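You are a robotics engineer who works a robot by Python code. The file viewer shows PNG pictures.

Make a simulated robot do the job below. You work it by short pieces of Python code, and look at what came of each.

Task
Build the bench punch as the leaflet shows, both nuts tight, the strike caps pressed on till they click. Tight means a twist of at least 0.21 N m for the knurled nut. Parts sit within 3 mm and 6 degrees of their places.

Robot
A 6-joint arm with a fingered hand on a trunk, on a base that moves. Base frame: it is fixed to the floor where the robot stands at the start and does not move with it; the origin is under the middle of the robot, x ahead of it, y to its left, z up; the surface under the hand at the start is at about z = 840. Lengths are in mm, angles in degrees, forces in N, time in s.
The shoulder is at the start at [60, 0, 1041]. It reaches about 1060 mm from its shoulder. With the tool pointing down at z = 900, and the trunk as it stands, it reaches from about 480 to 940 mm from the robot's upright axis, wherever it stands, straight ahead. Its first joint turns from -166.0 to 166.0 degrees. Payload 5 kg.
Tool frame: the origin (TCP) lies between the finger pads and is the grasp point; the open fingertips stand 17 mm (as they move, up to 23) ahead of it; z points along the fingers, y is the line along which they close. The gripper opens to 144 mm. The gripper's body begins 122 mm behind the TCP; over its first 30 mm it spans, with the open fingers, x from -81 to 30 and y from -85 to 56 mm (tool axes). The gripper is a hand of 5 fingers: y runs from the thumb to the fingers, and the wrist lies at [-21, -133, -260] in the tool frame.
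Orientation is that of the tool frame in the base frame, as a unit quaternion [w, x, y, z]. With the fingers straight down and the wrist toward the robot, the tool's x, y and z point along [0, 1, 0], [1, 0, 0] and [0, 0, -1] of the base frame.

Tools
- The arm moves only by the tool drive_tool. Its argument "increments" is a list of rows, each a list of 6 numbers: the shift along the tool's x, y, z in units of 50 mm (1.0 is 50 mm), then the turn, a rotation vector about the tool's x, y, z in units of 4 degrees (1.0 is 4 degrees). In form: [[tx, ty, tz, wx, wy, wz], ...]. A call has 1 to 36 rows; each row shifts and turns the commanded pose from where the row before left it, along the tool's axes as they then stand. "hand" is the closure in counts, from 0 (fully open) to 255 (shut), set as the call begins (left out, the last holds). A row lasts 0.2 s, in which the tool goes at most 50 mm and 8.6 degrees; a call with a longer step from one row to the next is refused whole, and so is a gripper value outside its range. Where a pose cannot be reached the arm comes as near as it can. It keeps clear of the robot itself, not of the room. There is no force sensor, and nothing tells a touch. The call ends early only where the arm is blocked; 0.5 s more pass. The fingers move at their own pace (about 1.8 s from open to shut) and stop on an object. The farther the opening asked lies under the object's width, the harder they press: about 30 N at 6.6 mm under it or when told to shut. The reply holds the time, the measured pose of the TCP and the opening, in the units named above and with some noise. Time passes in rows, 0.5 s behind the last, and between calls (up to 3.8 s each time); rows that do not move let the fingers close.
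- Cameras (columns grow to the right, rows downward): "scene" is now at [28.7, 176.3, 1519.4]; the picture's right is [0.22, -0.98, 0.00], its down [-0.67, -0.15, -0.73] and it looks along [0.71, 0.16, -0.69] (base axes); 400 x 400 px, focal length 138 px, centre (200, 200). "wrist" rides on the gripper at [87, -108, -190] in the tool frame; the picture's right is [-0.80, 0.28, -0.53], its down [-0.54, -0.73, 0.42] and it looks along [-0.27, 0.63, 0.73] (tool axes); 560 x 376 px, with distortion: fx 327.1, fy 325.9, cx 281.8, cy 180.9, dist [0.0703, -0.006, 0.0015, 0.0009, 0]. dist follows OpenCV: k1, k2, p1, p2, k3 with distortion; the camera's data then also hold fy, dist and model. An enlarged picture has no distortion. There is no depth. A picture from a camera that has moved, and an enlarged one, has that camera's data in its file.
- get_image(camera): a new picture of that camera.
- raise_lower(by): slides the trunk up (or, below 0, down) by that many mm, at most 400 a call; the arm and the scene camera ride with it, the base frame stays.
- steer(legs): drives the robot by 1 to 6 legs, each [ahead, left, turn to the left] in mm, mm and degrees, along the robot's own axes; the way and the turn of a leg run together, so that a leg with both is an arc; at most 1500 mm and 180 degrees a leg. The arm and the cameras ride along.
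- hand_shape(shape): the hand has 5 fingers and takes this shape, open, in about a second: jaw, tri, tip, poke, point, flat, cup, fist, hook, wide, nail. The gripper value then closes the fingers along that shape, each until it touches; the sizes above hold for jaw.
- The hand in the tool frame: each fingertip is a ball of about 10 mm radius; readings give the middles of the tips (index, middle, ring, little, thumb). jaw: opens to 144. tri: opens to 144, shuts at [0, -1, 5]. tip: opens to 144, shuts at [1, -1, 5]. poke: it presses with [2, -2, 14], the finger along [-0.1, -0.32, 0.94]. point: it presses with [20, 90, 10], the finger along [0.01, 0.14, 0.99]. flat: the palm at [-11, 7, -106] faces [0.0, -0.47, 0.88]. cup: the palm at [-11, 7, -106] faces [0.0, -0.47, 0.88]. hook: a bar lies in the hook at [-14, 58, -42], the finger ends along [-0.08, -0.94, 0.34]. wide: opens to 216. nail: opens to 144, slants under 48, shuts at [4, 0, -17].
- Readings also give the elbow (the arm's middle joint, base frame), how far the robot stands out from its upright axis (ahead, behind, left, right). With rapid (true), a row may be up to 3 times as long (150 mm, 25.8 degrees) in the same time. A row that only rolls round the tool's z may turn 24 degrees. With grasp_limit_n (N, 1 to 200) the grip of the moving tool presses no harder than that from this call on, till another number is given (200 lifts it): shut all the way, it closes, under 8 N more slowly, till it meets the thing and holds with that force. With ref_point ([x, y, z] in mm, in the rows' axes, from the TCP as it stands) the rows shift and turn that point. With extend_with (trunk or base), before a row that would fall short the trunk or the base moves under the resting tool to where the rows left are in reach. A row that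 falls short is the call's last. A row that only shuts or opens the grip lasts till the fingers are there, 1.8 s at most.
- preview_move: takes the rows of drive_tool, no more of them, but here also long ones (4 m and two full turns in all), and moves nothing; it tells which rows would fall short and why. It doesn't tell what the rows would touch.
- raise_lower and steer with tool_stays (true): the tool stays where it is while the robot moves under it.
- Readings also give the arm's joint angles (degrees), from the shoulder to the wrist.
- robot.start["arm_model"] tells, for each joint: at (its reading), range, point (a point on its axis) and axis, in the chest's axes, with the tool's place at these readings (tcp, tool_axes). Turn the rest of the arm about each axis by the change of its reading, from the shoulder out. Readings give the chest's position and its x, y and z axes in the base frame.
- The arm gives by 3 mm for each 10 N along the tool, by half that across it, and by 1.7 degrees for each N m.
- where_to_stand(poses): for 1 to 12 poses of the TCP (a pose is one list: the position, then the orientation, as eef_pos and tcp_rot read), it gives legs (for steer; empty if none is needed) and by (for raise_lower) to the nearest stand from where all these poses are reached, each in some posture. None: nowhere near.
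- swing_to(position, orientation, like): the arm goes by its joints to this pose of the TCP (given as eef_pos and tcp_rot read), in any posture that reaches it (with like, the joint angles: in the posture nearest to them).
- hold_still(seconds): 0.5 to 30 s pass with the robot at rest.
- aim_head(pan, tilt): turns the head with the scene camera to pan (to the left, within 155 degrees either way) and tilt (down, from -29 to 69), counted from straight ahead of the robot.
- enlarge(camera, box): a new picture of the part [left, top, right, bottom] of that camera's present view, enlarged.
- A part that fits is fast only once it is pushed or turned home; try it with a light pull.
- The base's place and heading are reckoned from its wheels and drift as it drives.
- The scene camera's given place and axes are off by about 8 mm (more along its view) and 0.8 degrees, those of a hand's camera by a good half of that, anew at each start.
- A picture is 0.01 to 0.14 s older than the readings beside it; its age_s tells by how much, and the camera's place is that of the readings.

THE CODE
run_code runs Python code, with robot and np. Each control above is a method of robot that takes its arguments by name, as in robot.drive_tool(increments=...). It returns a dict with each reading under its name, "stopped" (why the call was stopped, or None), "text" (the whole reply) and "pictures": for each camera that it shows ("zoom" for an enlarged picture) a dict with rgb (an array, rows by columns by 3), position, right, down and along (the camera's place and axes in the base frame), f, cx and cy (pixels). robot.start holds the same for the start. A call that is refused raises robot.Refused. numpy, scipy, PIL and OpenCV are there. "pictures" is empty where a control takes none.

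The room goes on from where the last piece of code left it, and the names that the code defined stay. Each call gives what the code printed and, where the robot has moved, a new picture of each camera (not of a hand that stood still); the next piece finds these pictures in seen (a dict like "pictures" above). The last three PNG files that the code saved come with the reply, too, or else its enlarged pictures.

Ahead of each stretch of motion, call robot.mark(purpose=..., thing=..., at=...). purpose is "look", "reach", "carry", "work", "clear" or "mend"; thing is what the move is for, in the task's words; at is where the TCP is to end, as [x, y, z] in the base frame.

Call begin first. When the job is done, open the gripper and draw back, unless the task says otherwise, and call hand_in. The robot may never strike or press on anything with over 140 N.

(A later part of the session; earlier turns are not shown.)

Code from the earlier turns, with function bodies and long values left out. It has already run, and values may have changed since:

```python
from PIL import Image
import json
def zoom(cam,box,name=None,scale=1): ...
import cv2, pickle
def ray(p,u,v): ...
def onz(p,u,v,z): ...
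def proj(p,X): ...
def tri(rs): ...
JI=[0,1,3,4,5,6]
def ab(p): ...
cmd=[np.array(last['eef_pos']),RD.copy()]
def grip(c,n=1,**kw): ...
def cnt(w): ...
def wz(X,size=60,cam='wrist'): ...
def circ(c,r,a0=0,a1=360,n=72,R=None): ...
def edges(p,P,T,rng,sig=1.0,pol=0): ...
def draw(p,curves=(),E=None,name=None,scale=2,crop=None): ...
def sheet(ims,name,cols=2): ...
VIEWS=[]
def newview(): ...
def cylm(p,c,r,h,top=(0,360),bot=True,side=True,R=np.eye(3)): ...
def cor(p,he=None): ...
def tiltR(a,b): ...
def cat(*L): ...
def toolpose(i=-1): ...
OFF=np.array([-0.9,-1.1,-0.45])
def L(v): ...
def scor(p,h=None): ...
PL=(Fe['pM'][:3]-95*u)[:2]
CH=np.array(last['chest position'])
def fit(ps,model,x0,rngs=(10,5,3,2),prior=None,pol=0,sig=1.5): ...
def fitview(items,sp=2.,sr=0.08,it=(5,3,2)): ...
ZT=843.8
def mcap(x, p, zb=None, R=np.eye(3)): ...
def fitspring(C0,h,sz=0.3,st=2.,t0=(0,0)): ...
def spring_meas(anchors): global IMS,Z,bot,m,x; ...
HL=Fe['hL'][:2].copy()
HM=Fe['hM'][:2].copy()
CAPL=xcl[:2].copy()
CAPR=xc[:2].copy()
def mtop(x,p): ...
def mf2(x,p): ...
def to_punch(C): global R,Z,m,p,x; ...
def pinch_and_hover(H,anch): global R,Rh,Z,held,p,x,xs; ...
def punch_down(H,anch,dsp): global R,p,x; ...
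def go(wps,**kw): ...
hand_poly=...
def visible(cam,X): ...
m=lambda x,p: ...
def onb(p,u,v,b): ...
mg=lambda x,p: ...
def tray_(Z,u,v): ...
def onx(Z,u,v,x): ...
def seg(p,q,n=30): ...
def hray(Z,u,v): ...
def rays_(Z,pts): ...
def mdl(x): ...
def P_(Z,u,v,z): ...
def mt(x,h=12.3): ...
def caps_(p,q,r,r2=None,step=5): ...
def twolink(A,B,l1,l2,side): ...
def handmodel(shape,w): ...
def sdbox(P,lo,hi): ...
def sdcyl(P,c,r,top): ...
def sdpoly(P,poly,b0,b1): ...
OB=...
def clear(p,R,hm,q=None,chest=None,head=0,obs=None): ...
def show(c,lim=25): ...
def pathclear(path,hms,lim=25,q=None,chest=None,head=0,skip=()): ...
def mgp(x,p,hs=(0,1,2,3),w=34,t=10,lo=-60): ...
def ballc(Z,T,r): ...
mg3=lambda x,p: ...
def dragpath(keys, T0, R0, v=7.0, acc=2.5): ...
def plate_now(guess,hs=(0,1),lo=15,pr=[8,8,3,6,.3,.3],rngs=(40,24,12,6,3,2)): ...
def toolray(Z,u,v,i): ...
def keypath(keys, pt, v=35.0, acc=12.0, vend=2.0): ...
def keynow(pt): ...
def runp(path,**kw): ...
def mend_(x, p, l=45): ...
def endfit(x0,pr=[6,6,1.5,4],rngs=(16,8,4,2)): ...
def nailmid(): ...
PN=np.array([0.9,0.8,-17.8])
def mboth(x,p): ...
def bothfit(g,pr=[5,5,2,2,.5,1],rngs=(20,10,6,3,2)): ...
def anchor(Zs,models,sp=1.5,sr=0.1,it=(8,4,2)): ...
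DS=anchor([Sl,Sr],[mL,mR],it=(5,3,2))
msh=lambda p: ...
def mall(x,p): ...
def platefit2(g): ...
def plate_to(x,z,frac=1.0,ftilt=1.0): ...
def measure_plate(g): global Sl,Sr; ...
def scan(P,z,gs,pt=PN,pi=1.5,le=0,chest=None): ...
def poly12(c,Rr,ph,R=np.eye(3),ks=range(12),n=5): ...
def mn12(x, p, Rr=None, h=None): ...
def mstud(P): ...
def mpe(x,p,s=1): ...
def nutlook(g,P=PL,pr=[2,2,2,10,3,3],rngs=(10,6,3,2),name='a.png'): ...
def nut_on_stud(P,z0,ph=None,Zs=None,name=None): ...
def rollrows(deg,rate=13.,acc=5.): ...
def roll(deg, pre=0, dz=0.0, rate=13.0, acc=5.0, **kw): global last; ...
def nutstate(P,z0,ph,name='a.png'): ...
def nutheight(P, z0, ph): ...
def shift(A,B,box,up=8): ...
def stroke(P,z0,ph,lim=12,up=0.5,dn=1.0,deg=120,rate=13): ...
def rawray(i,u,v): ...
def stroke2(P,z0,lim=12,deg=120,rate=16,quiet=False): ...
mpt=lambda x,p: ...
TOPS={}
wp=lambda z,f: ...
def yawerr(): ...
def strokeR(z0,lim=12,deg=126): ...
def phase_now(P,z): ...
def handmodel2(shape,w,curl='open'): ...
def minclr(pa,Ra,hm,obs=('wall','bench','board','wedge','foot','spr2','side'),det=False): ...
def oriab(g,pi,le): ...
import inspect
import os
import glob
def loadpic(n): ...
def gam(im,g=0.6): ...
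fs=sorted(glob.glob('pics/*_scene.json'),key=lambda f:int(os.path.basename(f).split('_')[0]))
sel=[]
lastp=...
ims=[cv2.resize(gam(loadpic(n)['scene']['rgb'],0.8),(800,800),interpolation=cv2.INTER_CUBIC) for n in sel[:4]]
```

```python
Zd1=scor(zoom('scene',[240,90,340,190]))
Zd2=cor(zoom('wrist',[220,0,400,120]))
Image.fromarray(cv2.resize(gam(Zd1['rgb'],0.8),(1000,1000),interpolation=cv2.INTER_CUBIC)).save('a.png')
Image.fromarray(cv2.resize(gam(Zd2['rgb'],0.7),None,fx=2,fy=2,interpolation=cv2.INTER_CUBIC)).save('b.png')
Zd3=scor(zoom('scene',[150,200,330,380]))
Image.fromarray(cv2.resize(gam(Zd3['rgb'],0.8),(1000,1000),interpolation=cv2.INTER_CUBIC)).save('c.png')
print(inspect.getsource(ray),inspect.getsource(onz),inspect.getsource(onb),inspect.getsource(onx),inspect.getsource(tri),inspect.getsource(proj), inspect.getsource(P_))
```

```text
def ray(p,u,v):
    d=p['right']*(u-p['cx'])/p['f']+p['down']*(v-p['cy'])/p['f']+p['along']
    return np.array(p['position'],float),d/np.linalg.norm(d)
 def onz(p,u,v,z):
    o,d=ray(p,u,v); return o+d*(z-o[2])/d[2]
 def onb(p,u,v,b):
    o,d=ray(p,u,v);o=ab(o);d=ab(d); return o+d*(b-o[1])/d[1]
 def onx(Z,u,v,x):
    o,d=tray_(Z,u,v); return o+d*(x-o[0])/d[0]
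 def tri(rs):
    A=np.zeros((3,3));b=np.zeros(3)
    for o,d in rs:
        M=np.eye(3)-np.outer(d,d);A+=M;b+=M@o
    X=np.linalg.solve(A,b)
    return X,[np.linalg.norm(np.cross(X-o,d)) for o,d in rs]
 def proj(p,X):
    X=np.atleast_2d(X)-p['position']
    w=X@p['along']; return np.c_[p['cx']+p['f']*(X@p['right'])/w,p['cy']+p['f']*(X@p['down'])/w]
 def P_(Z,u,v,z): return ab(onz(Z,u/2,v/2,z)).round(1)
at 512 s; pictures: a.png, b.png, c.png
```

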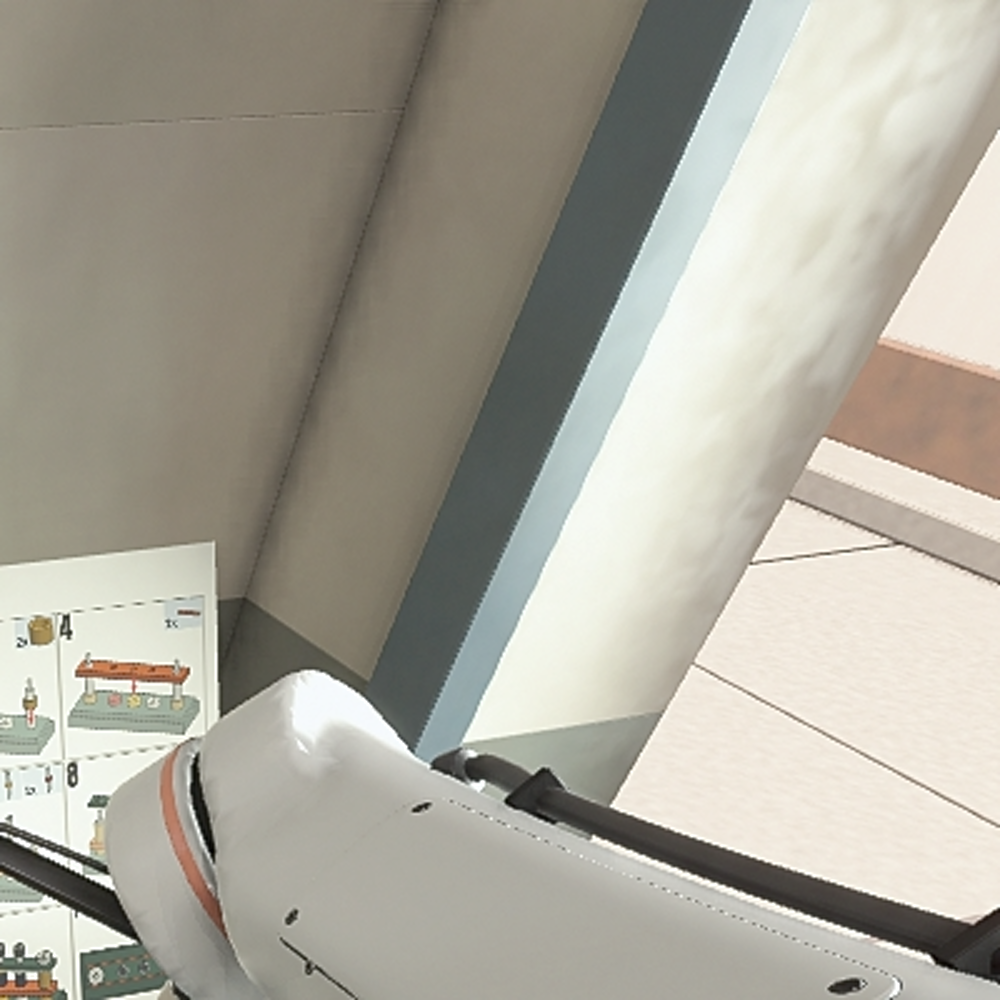

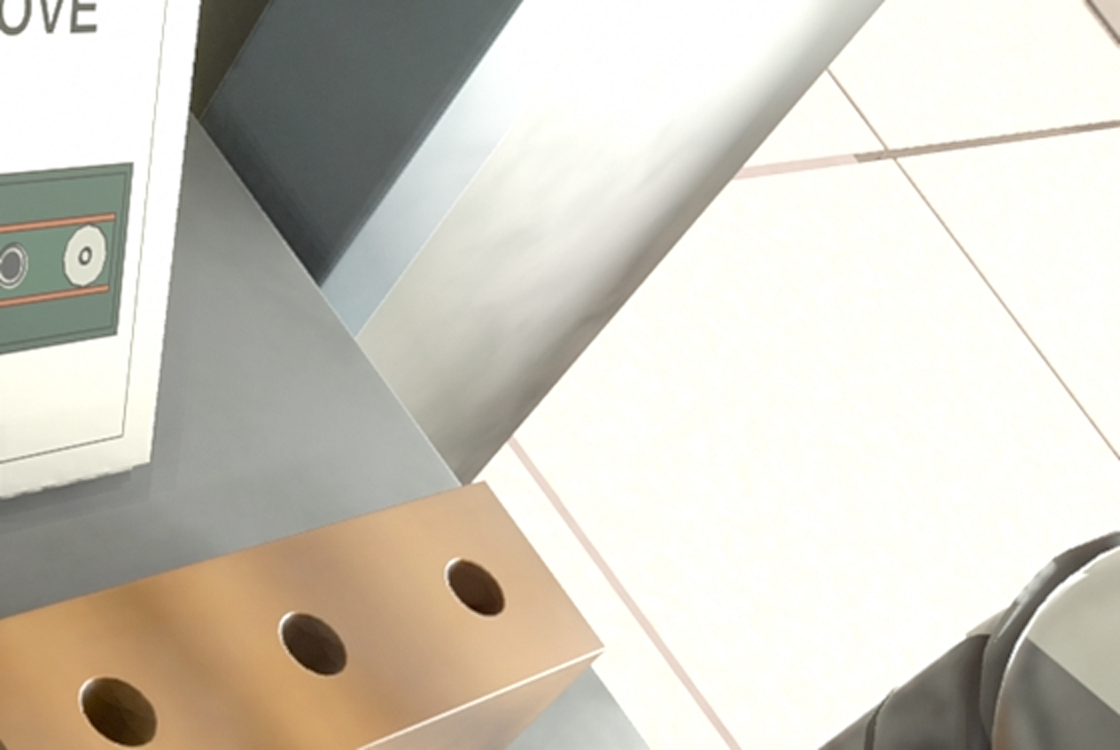

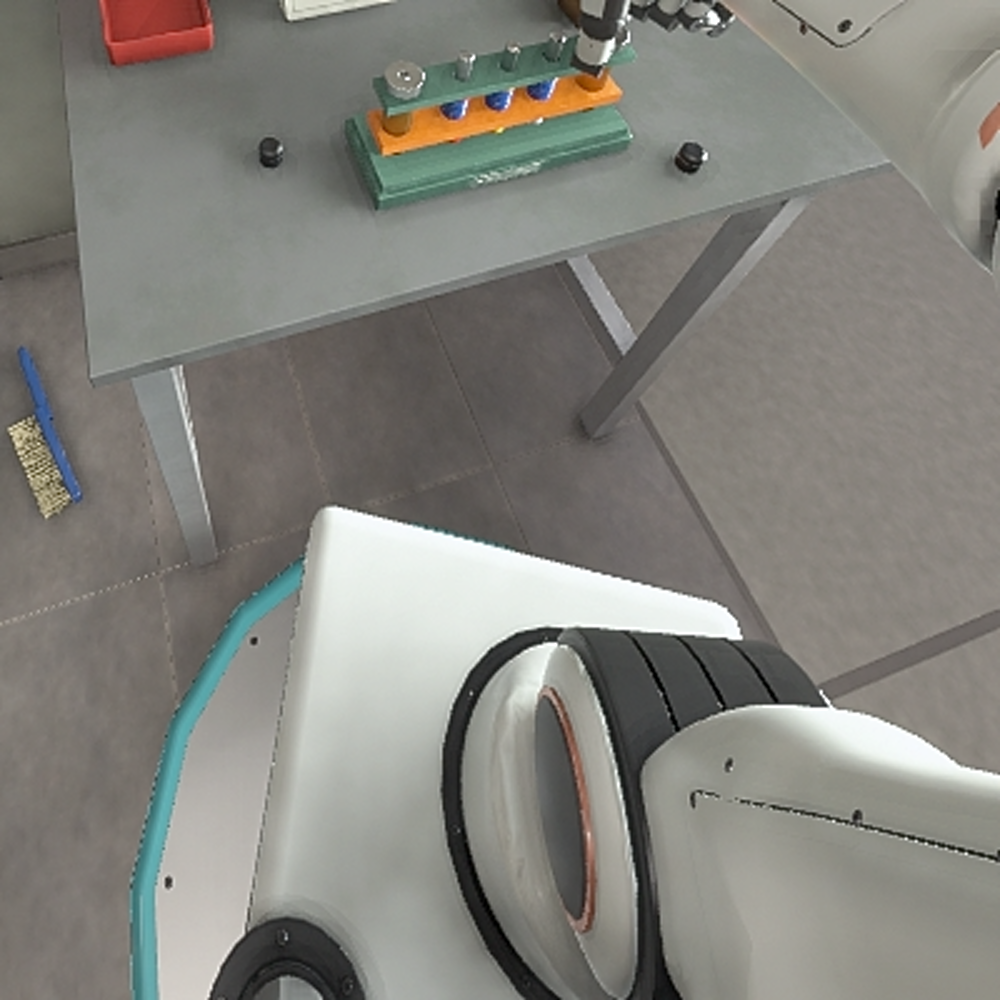

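```python
def vline(obs):
    A=[];B=[]
    for Z,u,v in obs:
        o,d=ray(Z,u,v); o=ab(o); d=ab(d); n=np.array([-d[1],d[0]]); n/=np.linalg.norm(n); A.append(n); B.append(n@o[:2])
    return np.linalg.lstsq(np.array(A),np.array(B),rcond=None)[0]
s=0.4
print('frame far',vline([(Zd1,643*s,0),(Zd1,370*s,678*s),(Zd2,272/2,0),(Zd2,203/2,115/2)]))
print('frame near corner',vline([(Zd1,752*s,0),(Zd1,420*s,750*s),(Zd2,522/2,0),(Zd2,322/2,287/2)]))
print('frame/reveal',vline([(Zd1,810*s,0),(Zd1,465*s,745*s),(Zd2,510/2,130/2),(Zd2,357/2,337/2)]))
print('reveal outer',vline([(Zd1,1000*s,130*s),(Zd1,612*s,805*s),(Zd2,885/2,0),(Zd2,473/2,482/2)]))
print('corner',onx(Zd1,243*s,598*s,1063.5), onx(Zd1,405*s,107*s,1063.5))
for nm,u,v,zz in [('legL',190,563,0),('legL',217,560,0),('legR',592,438,0),('legR',605,433,0),('bench FL',90,377,ZT),('bench FL low',92,388,ZT-25),('bench FR',890,162,ZT)]:
    print(nm,ab(onz(Zd3,u*s,v*s,zz)).round())
for zz in (600,650,700,720):
    print(zz,(onz(Zd3,322*s,505*s,zz)-CH).round(),(onz(Zd3,735*s,605*s,zz)-CH).round(),(onz(Zd3,250*s,900*s,zz)-CH).round())
```

```text
frame far [ 874.55 -535.58]
frame near corner [ 827.05 -546.83]
frame/reveal [ 825.34 -578.06]
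reveal outer [ 828.59 -737.13]
corner [ 1063.5  -2312.9   -893.89] [ 1063.5  -3748.2   -501.74]
legL [511. 211.   0.]
legL [504. 170.   0.]
legR [ 505. -481.    0.]
legR [ 506. -507.    0.]
bench FL [464. 225. 844.]
bench FL low [466. 228. 819.]
bench FR [ 464. -504.  844.]
600 [ 223.  180. -351.] [ 227. -181. -351.] [ -25.  187. -351.]
650 [ 210.  180. -301.] [ 214. -160. -301.] [ -22.  187. -301.]
700 [ 198.  179. -251.] [ 202. -139. -251.] [ -20.  186. -251.]
720 [ 193.  179. -231.] [ 197. -130. -231.] [ -19.  185. -231.]
at 512 s; pictures: none, as the robot has not moved
```

```python
OB['frame']=lambda P:np.minimum(sdbox(P,(825,-600,0),(882,-538,2500)),sdbox(P,(825,-740,0),(1100,-578,2500)))
OB['side']=OB['frame']
OB.pop('frame')
OB['block']=lambda P:sdbox(P,(690,-500,800),(745,-350,ZT+40))
GT=np.array([-0.85,0.3,-5.])
for nm,P,z in (('CAPR',CAPR,ZT+23),('HM',HM,990),('CAPL',CAPL,ZT+23),('HL',HL,990)):
    print(nm); scan(P,z,(-50,-35,-20,0,20,40),pt=GT,pi=0)
Z=scor(scor(wz(np.r_[CAPR,ZT+12],30,cam='scene')),DS)
x,info=fit(Z,lambda x,p:mcap([x[0],x[1],10.85,18.7,23,8.7],p),CAPR,(6,4,2)); print(x,info['inl'],info['n'])
Z2_=scor(scor(wz(np.r_[CAPL,ZT+12],30,cam='scene')),DS)
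x2,info=fit(Z2_,lambda x,p:mcap([x[0],x[1],10.85,18.7,23,8.7],p),CAPL,(6,4,2)); print(x2,info['inl'],info['n'])
Zl_=cor(zoom('wrist',[60,0,180,80]))
sheet([draw(Z,[mcap([*x,10.85,18.7,23,8.7],Z)],scale=2),draw(Z2_,[mcap([*x2,10.85,18.7,23,8.7],Z2_)],scale=2),cv2.resize(Zl_['rgb'],None,fx=1.4,fy=1.4),cv2.resize(zoom('wrist',[0,0,120,120])['rgb'],None,fx=1.4,fy=1.4)],'a.png')
print(TOPS,OFF,keynow(PN))
```

```text
CAPR
-50 [ 13. -15. 136. -22.  26.  15.] 0.0
-35 [ 19. -14. 136.  11.  27. -32.] 0.0
-20 [ 24. -11. 133.  29.  36. -69.] 0.0
0 [ 29.  -5. 127.  31.  52. -99.] 0.0
20 [  30.    2.  119.   25.   69. -120.] 0.0
40 [  30.    9.  111.   15.   84. -138.] 0.0
HM
-50 [-21. -21. 124. -48.  62.  40.] 0.0
-35 [-15. -24. 126. -33.  52.  18.] 0.0
-20 [ -8. -24. 126. -13.  48. -12.] 0.0
0 [ -0. -21. 123.   8.  54. -53.] 0.0
20 [  5. -15. 119.  16.  67. -85.] 0.0
40 [   7.   -8.  112.   15.   83. -110.] 0.0
CAPL
-50 [-53.  -4. 126. -62.  66.  82.] 0.0
-35 [-50.  -9. 131. -59.  53.  72.] 0.0
-20 [-45. -12. 134. -51.  40.  57.] 0.0
0 [-37. -14. 136. -22.  26.  15.] 0.0
20 [-29. -12. 134.  19.  29. -47.] 0.0
40 [-23.  -7. 129.  32.  44. -86.] 0.0
HL
-50 [-29. -22. 124. -52.  67.  46.] 0.0
-35 [-23. -25. 126. -39.  56.  27.] 0.0
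-20 [-16. -26. 127. -21.  49.  -1.] 0.0
0 [ -7. -24. 126.   4.  52. -43.] 0.0
20 [ -1. -19. 121.  15.  64. -78.] 0.0
40 [   2.  -11.  115.   16.   79. -104.] 0.0
[602.01 -46.63] 97 136
[525.29 328.71] 117 136
{'L': array([568.86, 172.16, 974.62]), 'M': array([588.13, 135.26, 974.7 ]), 'R': array([607.54,  98.04, 974.7 ])} [-0.9  -1.1  -0.45] [ 585.28 -249.57  962.14  -63.     -0.     -0.  ]
at 512 s; pictures: a.png
```

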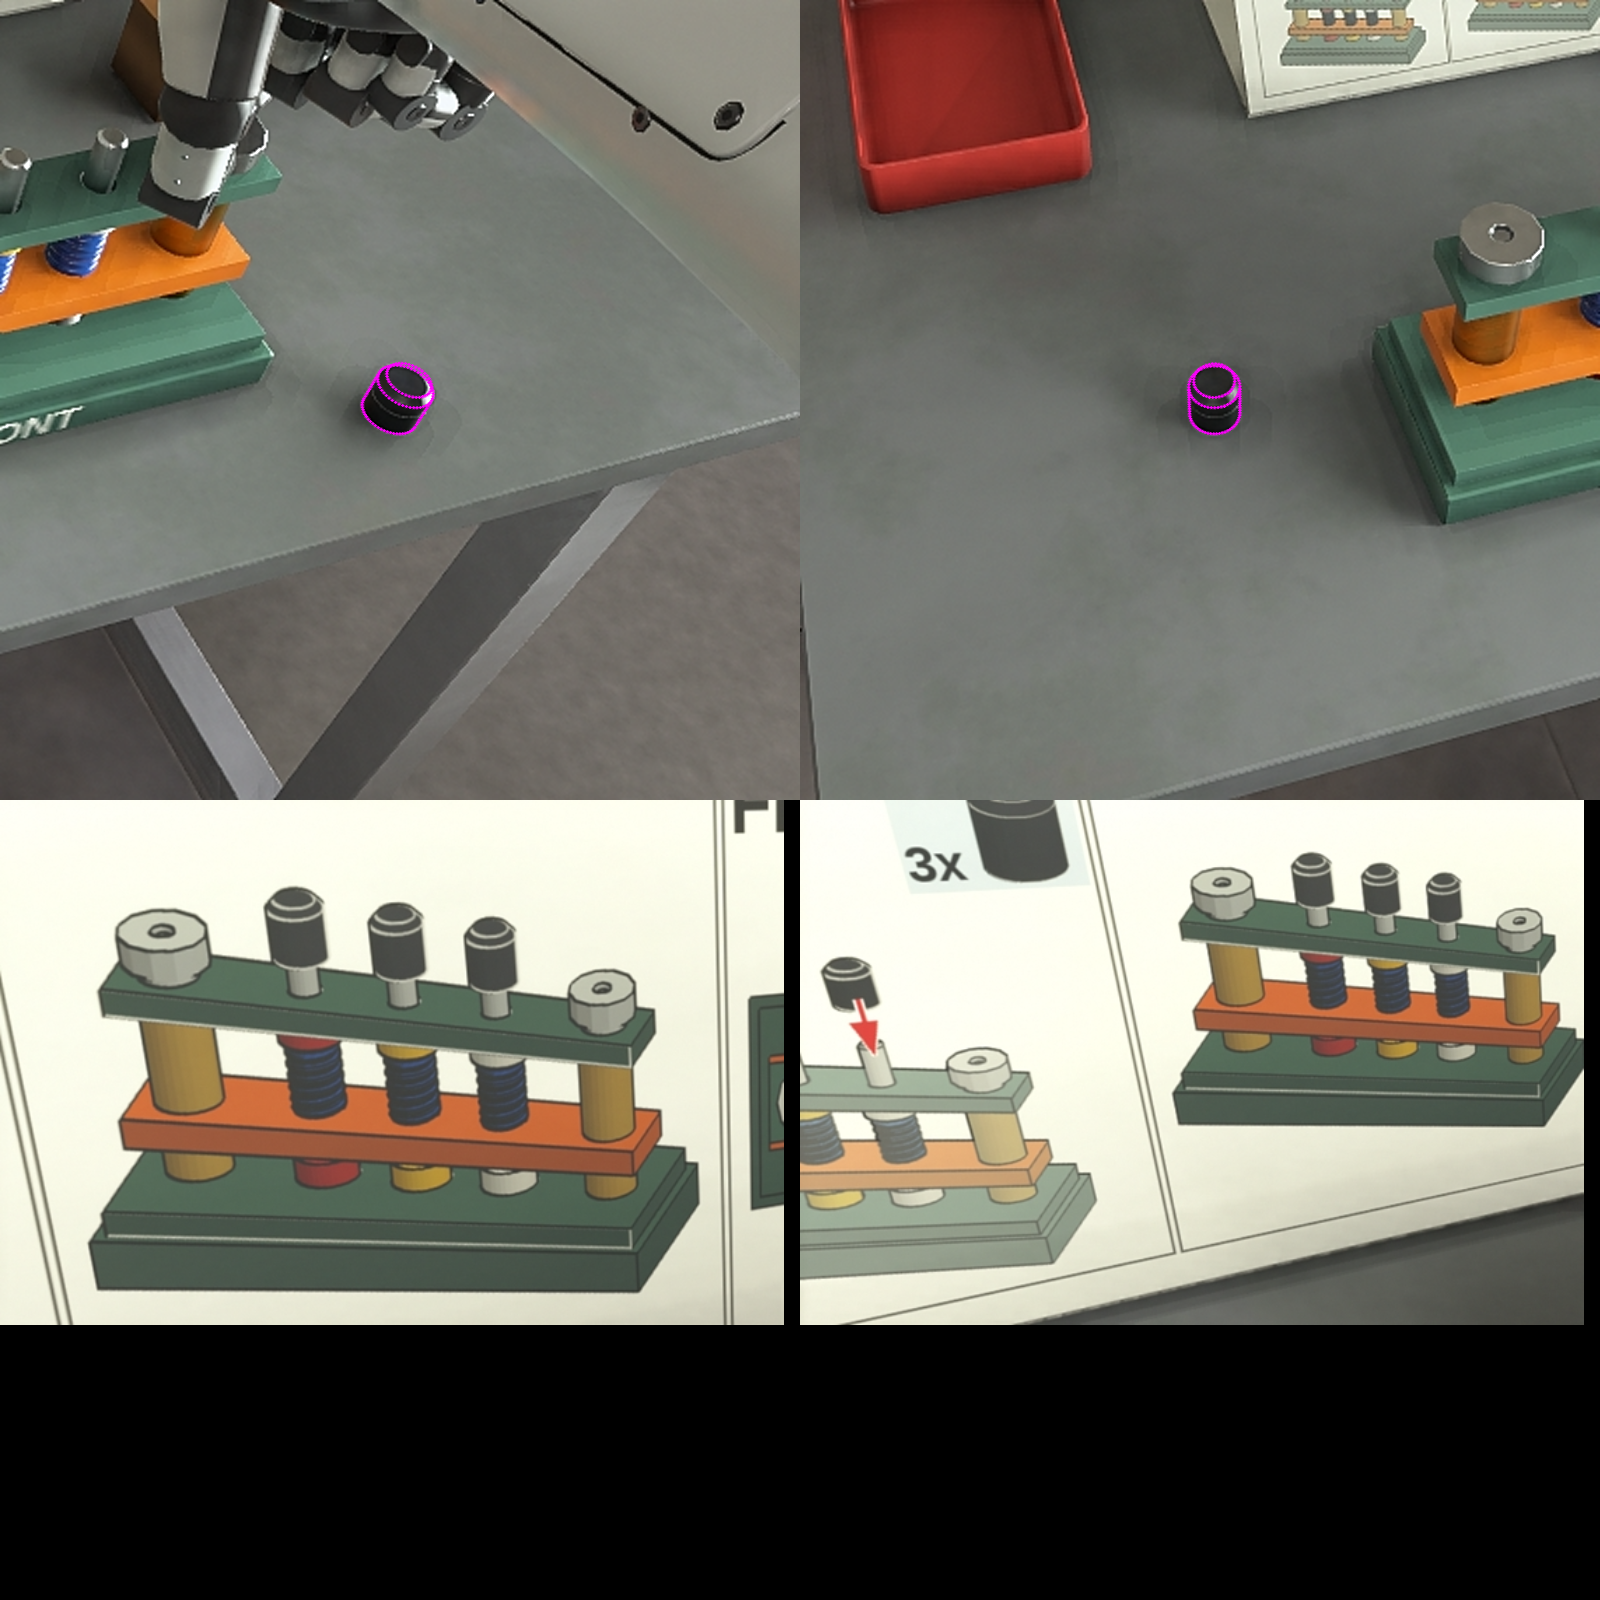

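```python
CAPR=np.array([601.95,-46.6]); CAPL=np.array([525.5,328.2])
def cmdab(P,z): return ab(np.r_[P,z]-OFF)
k0=keynow(GT)
hv=cmdab(CAPR,985)
keys=[k0,k0+[0,0,22,0,0,0],[k0[0]-18,k0[1]-22,k0[2]+46,-50,0,0],[hv[0],hv[1],hv[2],-10,0,0]]
path=keypath(keys,GT,v=40,acc=12)
pathclear(path,[handmodel2('nail',42)])
robot.mark(purpose='clear',thing='right knurled nut',at=L(cmd[0]+[0,0,22]))
grip(cnt(42),1)
robot.mark(purpose='reach',thing='strike cap',at=L(np.r_[CAPR,ZT+18]))
runp(path)
last=robot.hand_shape(shape='tri')
newview()
print(last['fingertips'])
```

```text
rows 12 ik err 0.0 q end [ 27. -14. 119.  16.  61. -76.] {'asm': (8.8, 'thumb', 0)}
t 513.3 pos [633.2  49.8 944.9] meas-cmd [ 0.16 -1.02  0.56] rot [-0.05 -0.41 -0.08] w 41.5 stop None
t 516.2 pos [602.1 -45.  981.4] meas-cmd [-0.21 -0.22  0.95] rot [-0.2  -0.28  0.28] w 41.8 stop None
view 135 cam in tool [  86.96 -110.02 -189.14] drot [-0.01  0.02 -0.15]
[[12.0, 78.8, 5.4], [-13.5, 75.8, 4.9], [-35.0, -10.6, -79.0], [-52.3, -11.8, -87.8], [0.9, -82.6, 4.0]]
at 517 s; pictures: scene, wrist
```

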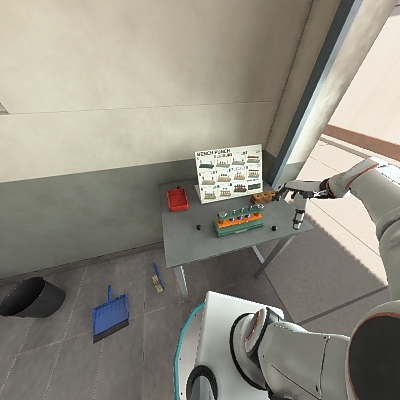

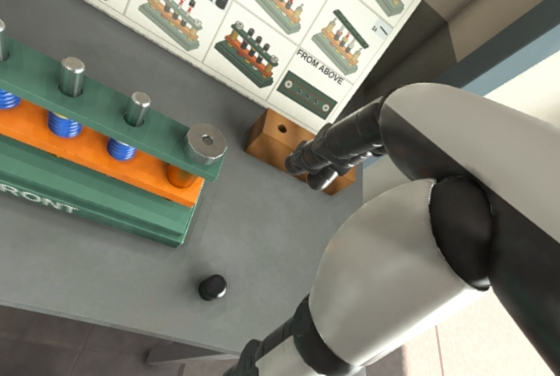

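```python
ims=fitview([(TOPS['R'],25,lambda p:mpt(TOPS['R'],p)),(TOPS['M'],25,lambda p:mpt(TOPS['M'],p))])
Z=wz(np.r_[CAPR,ZT+12],25)
x,info=fit(Z,lambda x,p:mcap([x[0],x[1],10.85,18.7,23,8.7],p),CAPR,(10,6,3,2)); print(x,info['inl'],info['n'])
ims.append(draw(Z,[mcap([*x,10.85,18.7,23,8.7],Z)],scale=1))
sheet(ims,'a.png',3)
SELF=[]
def selfpics(name='b.png'):
    p,R=toolpose(); q=np.array(last['joint angles'])[JI]
    Zs=[scor(scor(wz(p+R@np.array(c),s,cam='scene')),DS) for c,s in (((-10,-20,-80),260),((-10,-110,-220),260))]
    SELF.append(dict(p=p,R=R,q=q,Zs=Zs,shape=last['shape'],w=last['width'],tips=np.array(last['fingertips']),CH=CH.copy(),view=len(VIEWS)-1))
    sheet([cv2.resize(Z['rgb'],None,fx=2,fy=2,interpolation=cv2.INTER_CUBIC) for Z in Zs],name)
selfpics()
print(toolpose()[0]-cmd[0]-OFF)
```

```text
view fit [-0.   -0.01  0.    0.22  0.2  -0.33] inl 83 143
[602.57 -47.33] 67 136
[0.1  0.43 0.15]
at 517 s; pictures: a.png, b.png
```

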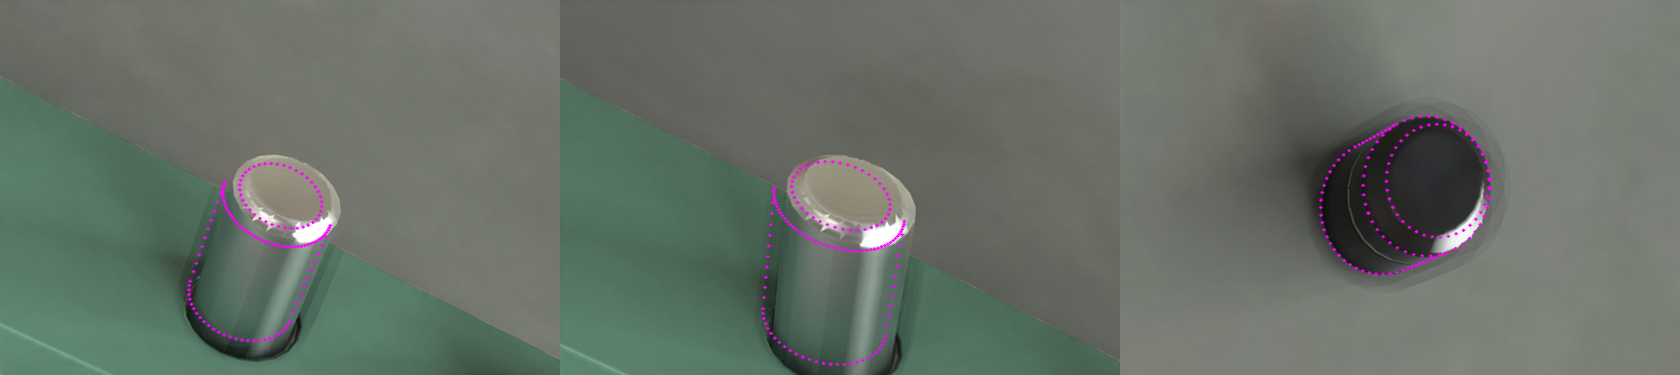

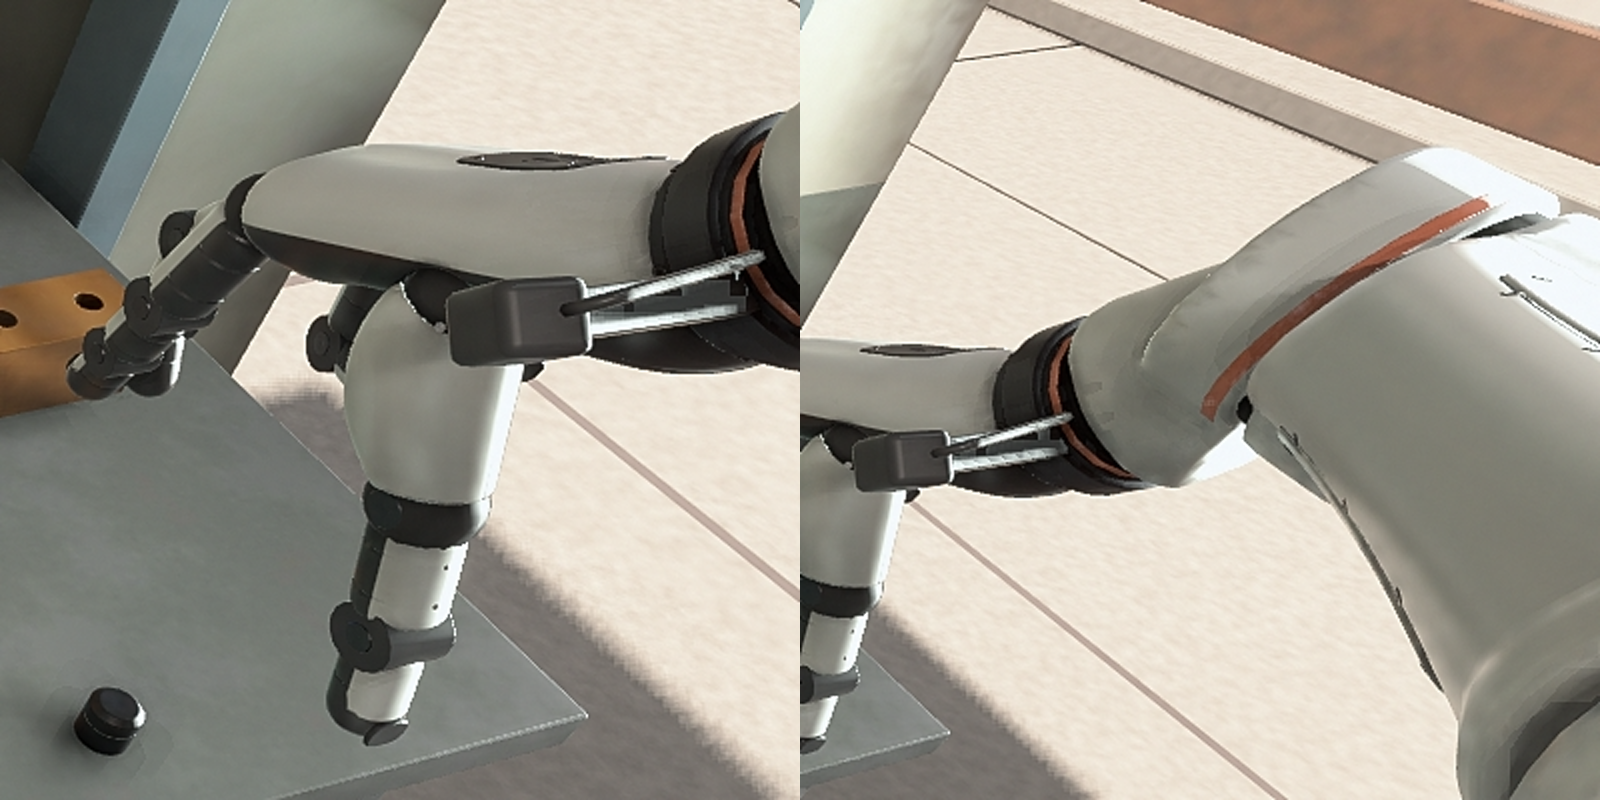

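```python
CAPR=np.array([602.2,-46.9])
R=cmd[1].copy()
tg=np.r_[CAPR,ZT+23]-R@GT-OFF+[0,0,0.3]
robot.mark(purpose='reach',thing='strike cap',at=L(tg))
go([(tg+[0,0,25],R,22,8),(tg,R,10)],hand=cnt(38),grasp_limit_n=30)
grip(255,1,grasp_limit_n=30)
print(last['fingertips'])
newview()
Z=wz(np.r_[CAPR,ZT+12],40); Zs=scor(scor(wz(np.r_[CAPR,ZT+12],30,cam='scene')),DS)
sheet([draw(Z,[mcap([*CAPR,10.85,18.7,23,8.7],Z)],scale=2),draw(Zs,[mcap([*CAPR,10.85,18.7,23,8.7],Zs)],scale=2)],'a.png')
```

```text
t 519.5 pos [602.4 -47.  862.5] meas-cmd [-0.16 -1.92 -0.05] rot [-0.14 -0.19  0.28] w 40.0 stop None
t 521.0 pos [602.6 -46.9 862.3] meas-cmd [ 0.04 -1.82 -0.25] rot [-0.14 -0.19  0.28] w 14.7 stop None
[[11.5, 13.6, 5.1], [-12.3, 16.0, 5.5], [-34.7, -8.8, -81.0], [-50.8, -10.4, -90.7], [-0.3, -17.8, 4.3]]
view 136 cam in tool [  87.88 -110.25 -189.35] drot [-0.    0.01 -0.02]
at 521 s; pictures: scene, wrist
```

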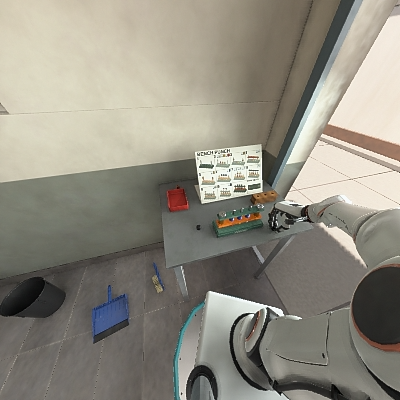

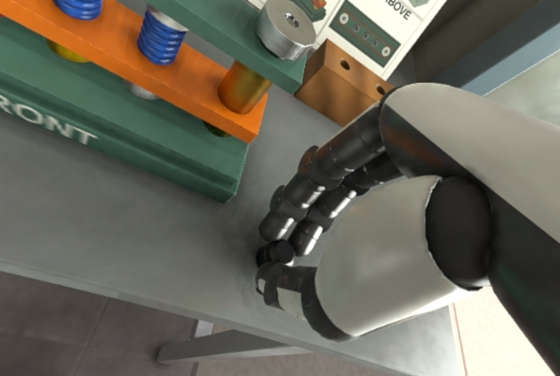

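View /tmp/a.png

```text
The path /tmp/a.png does not exist. Please provide a valid path.
```

```python
print(os.getcwd())
Z=wz(np.r_[CAPR,ZT+12],25)
sheet([gam(draw(Z,[mcap([*CAPR,10.85,18.7,23,8.7],Z)],scale=2)),gam(draw(Zs,[mcap([*CAPR,10.85,18.7,23,8.7],Zs)],scale=2))],'c.png')
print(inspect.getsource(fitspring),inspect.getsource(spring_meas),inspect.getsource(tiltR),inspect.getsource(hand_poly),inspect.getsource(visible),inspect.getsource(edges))
```

```text
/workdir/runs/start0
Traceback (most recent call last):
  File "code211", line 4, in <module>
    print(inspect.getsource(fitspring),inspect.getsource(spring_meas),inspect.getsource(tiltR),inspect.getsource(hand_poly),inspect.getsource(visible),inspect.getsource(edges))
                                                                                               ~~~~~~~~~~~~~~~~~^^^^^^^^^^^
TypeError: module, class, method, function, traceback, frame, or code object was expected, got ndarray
at 521 s; pictures: none, as the robot has not moved
```

View /workdir/runs/start0/c.png

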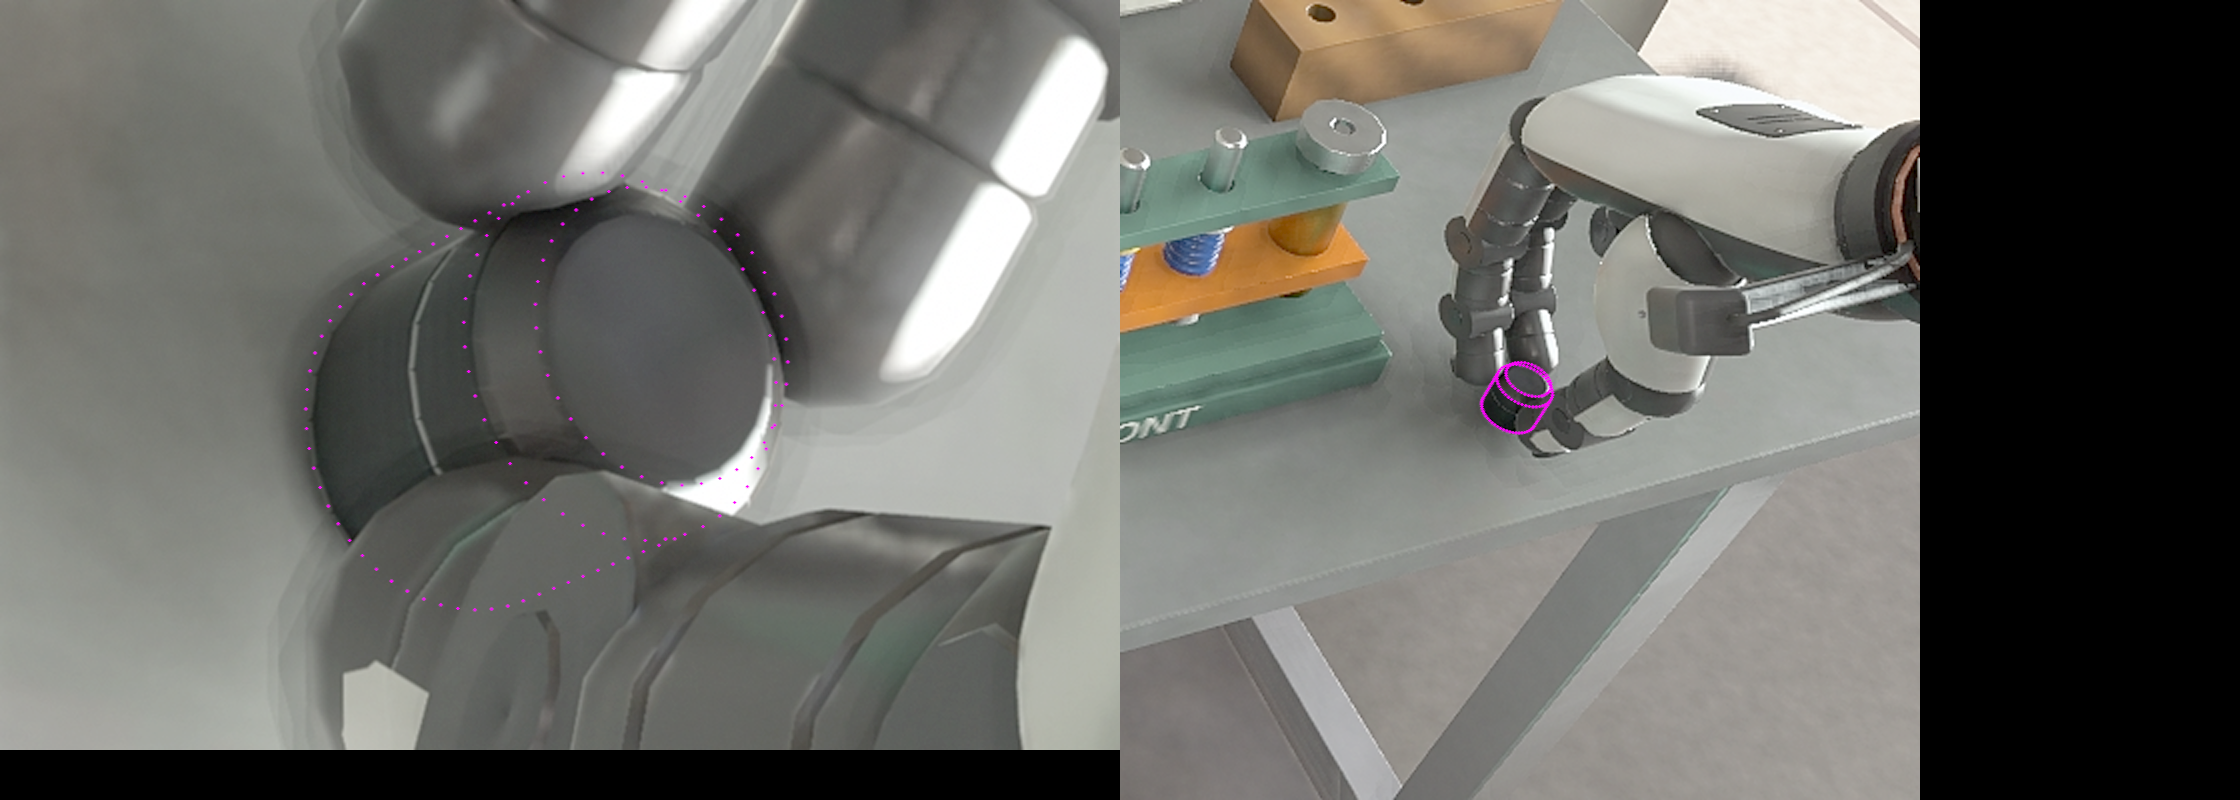

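```python
def mcapT(x,p):
    # x: top centre (3), tilts (2)
    Rt=tiltR(x[3],x[4]); T=np.array(x[:3])
    return cat(cylm(p,T-Rt[:,2]*CS[1],CS[0],23-CS[1],R=Rt),circ(T,CS[2],n=48,R=Rt))
CS=[10.85,4.3,8.4]
def mask_cap(model,keep):
    def m(x,p):
        P,T=model(x,p); return P[keep],T[keep]
    return m
xc_,info=fit(Z,lambda x,p:(CS.__setitem__(0,x[2]),CS.__setitem__(1,x[3]),CS.__setitem__(2,x[4]),mcapT([x[0],x[1],ZT+23,0,0],p))[-1],[*CAPR,10.85,4.3,8.4],(8,5,3,2),prior=[5,5,.2,.5,.5]); print(xc_,info['inl'],info['n'])
CS=[float(v) for v in xc_[2:]]
Image.fromarray(gam(draw(Z,[mcapT([xc_[0],xc_[1],ZT+23,0,0],Z)],scale=2))).save('a.png')
p,R=toolpose(); held=R.T@(np.r_[xc_[:2],ZT+23]-p); Rh=R.T; print(held)
k0=keynow(held); hv=cmdab(TOPS['M'][:2],974.7+23+5)
keys=[k0,k0+[0,0,30,0,0,0],[k0[0]+8,k0[1]+4,965,-10,0,0],[555,-275,1018,-10,0,0],[hv[0]-3,hv[1]-30,1018,-10,0,0],[hv[0],hv[1],hv[2],-10,0,0]]
path=keypath(keys,held,v=38,acc=10)
pathclear(path,[handmodel2('tip',22)])
print(min(OB['asm'](ab(p_+OFF+R_@held-[0,0,12])[None])[0] for p_,R_ in path[:-3]))
robot.mark(purpose='carry',thing='strike cap',at=L(path[-1][0]-[0,0,17]))
runp(path); newview()
```

```text
[601.82 -47.38  10.64   3.83   7.85] 61 144
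[-0.88  0.04 -4.71]
rows 12 ik err 0.0 q end [ -4. -23. 123.  -2.  52. -33.] {'bench': (10.5, 'itip', 0), 'asm': (14.3, 'itip', 11), 'capR': (0.8, 'ttip', 0)}
30.549999999999955
t 523.9 pos [588.9 136.4 999.4] meas-cmd [ 0.17 -0.78  0.96] rot [-0.04 -0.25  0.03] w 12.2 stop None
view 137 cam in tool [  87.35 -108.53 -189.11] drot [0.09 0.09 0.03]
at 524 s; pictures: scene, wrist, a.png
```

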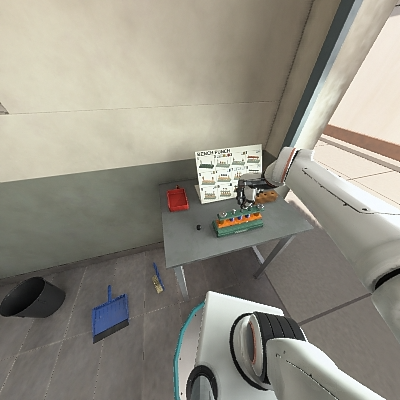

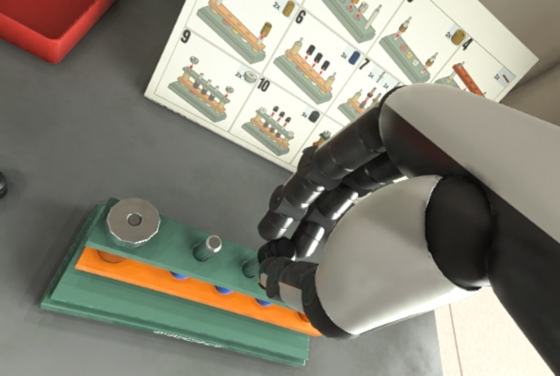

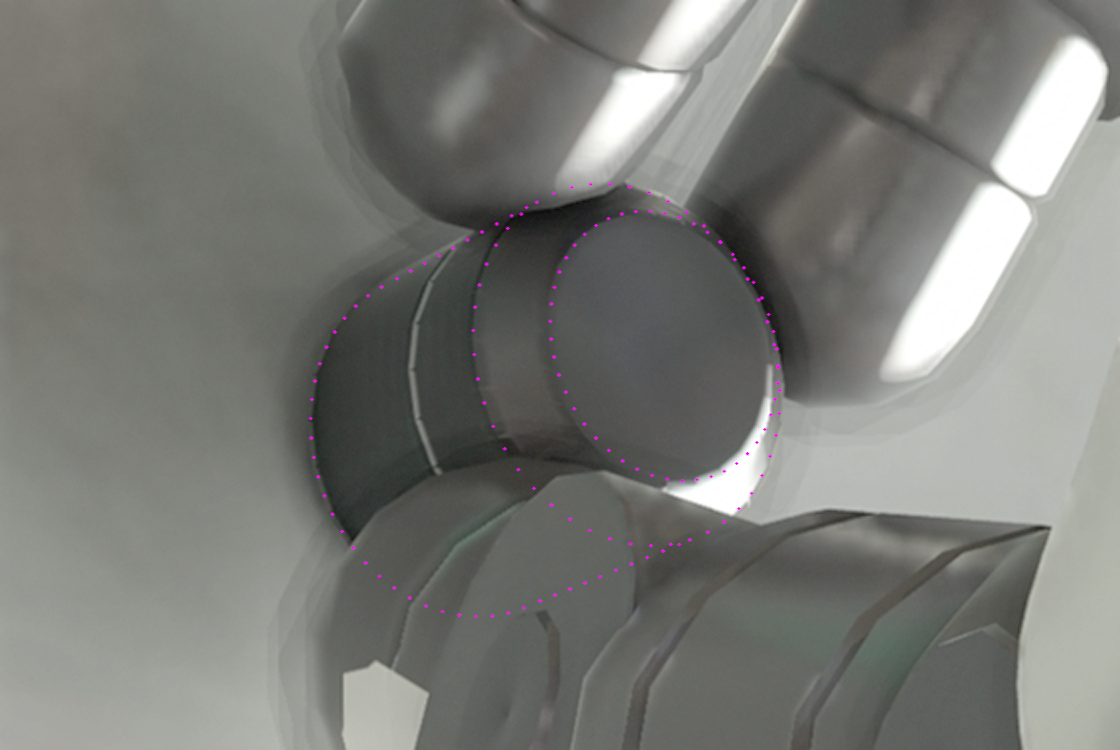

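```python
print(last['fingertips'])
ims=fitview([(TOPS['L'],25,lambda p:mpt(TOPS['L'],p)),(np.r_[PL,965],30,lambda p:mn12([*PL,964.85,19,0,0],p))],it=(10,5,3,2))
p,R=toolpose(); T=p+R@held; print('pred',T,p-cmd[0]-OFF)
Z=wz(T-[0,0,18],32); Zs=scor(scor(wz(T-[0,0,20],30,cam='scene')),DS)
x0=[*T,0,0]
sheet([gam(draw(Z,[mcapT(x0,Z),mpt(TOPS['M'],Z)],scale=2)),gam(draw(Zs,[mcapT(x0,Zs),mpt(TOPS['M'],Zs)],scale=1)),cv2.resize(gam(Zs['rgb'][120:280,120:280]),(800,800),interpolation=cv2.INTER_CUBIC),np.vstack(ims)],'a.png')
```

```text
[[11.7, 13.4, 6.6], [-13.8, 15.6, 4.7], [-35.4, -6.8, -93.5], [-51.0, -8.1, -100.8], [-0.3, -16.1, 3.5]]
view fit [ 0.01 -0.01 -0.04 -1.1  -0.21  0.5 ] inl 188 252
pred [ 587.42  135.26 1003.65] [-0.7   0.01  0.95]
at 524 s; pictures: none, as the robot has not moved
```

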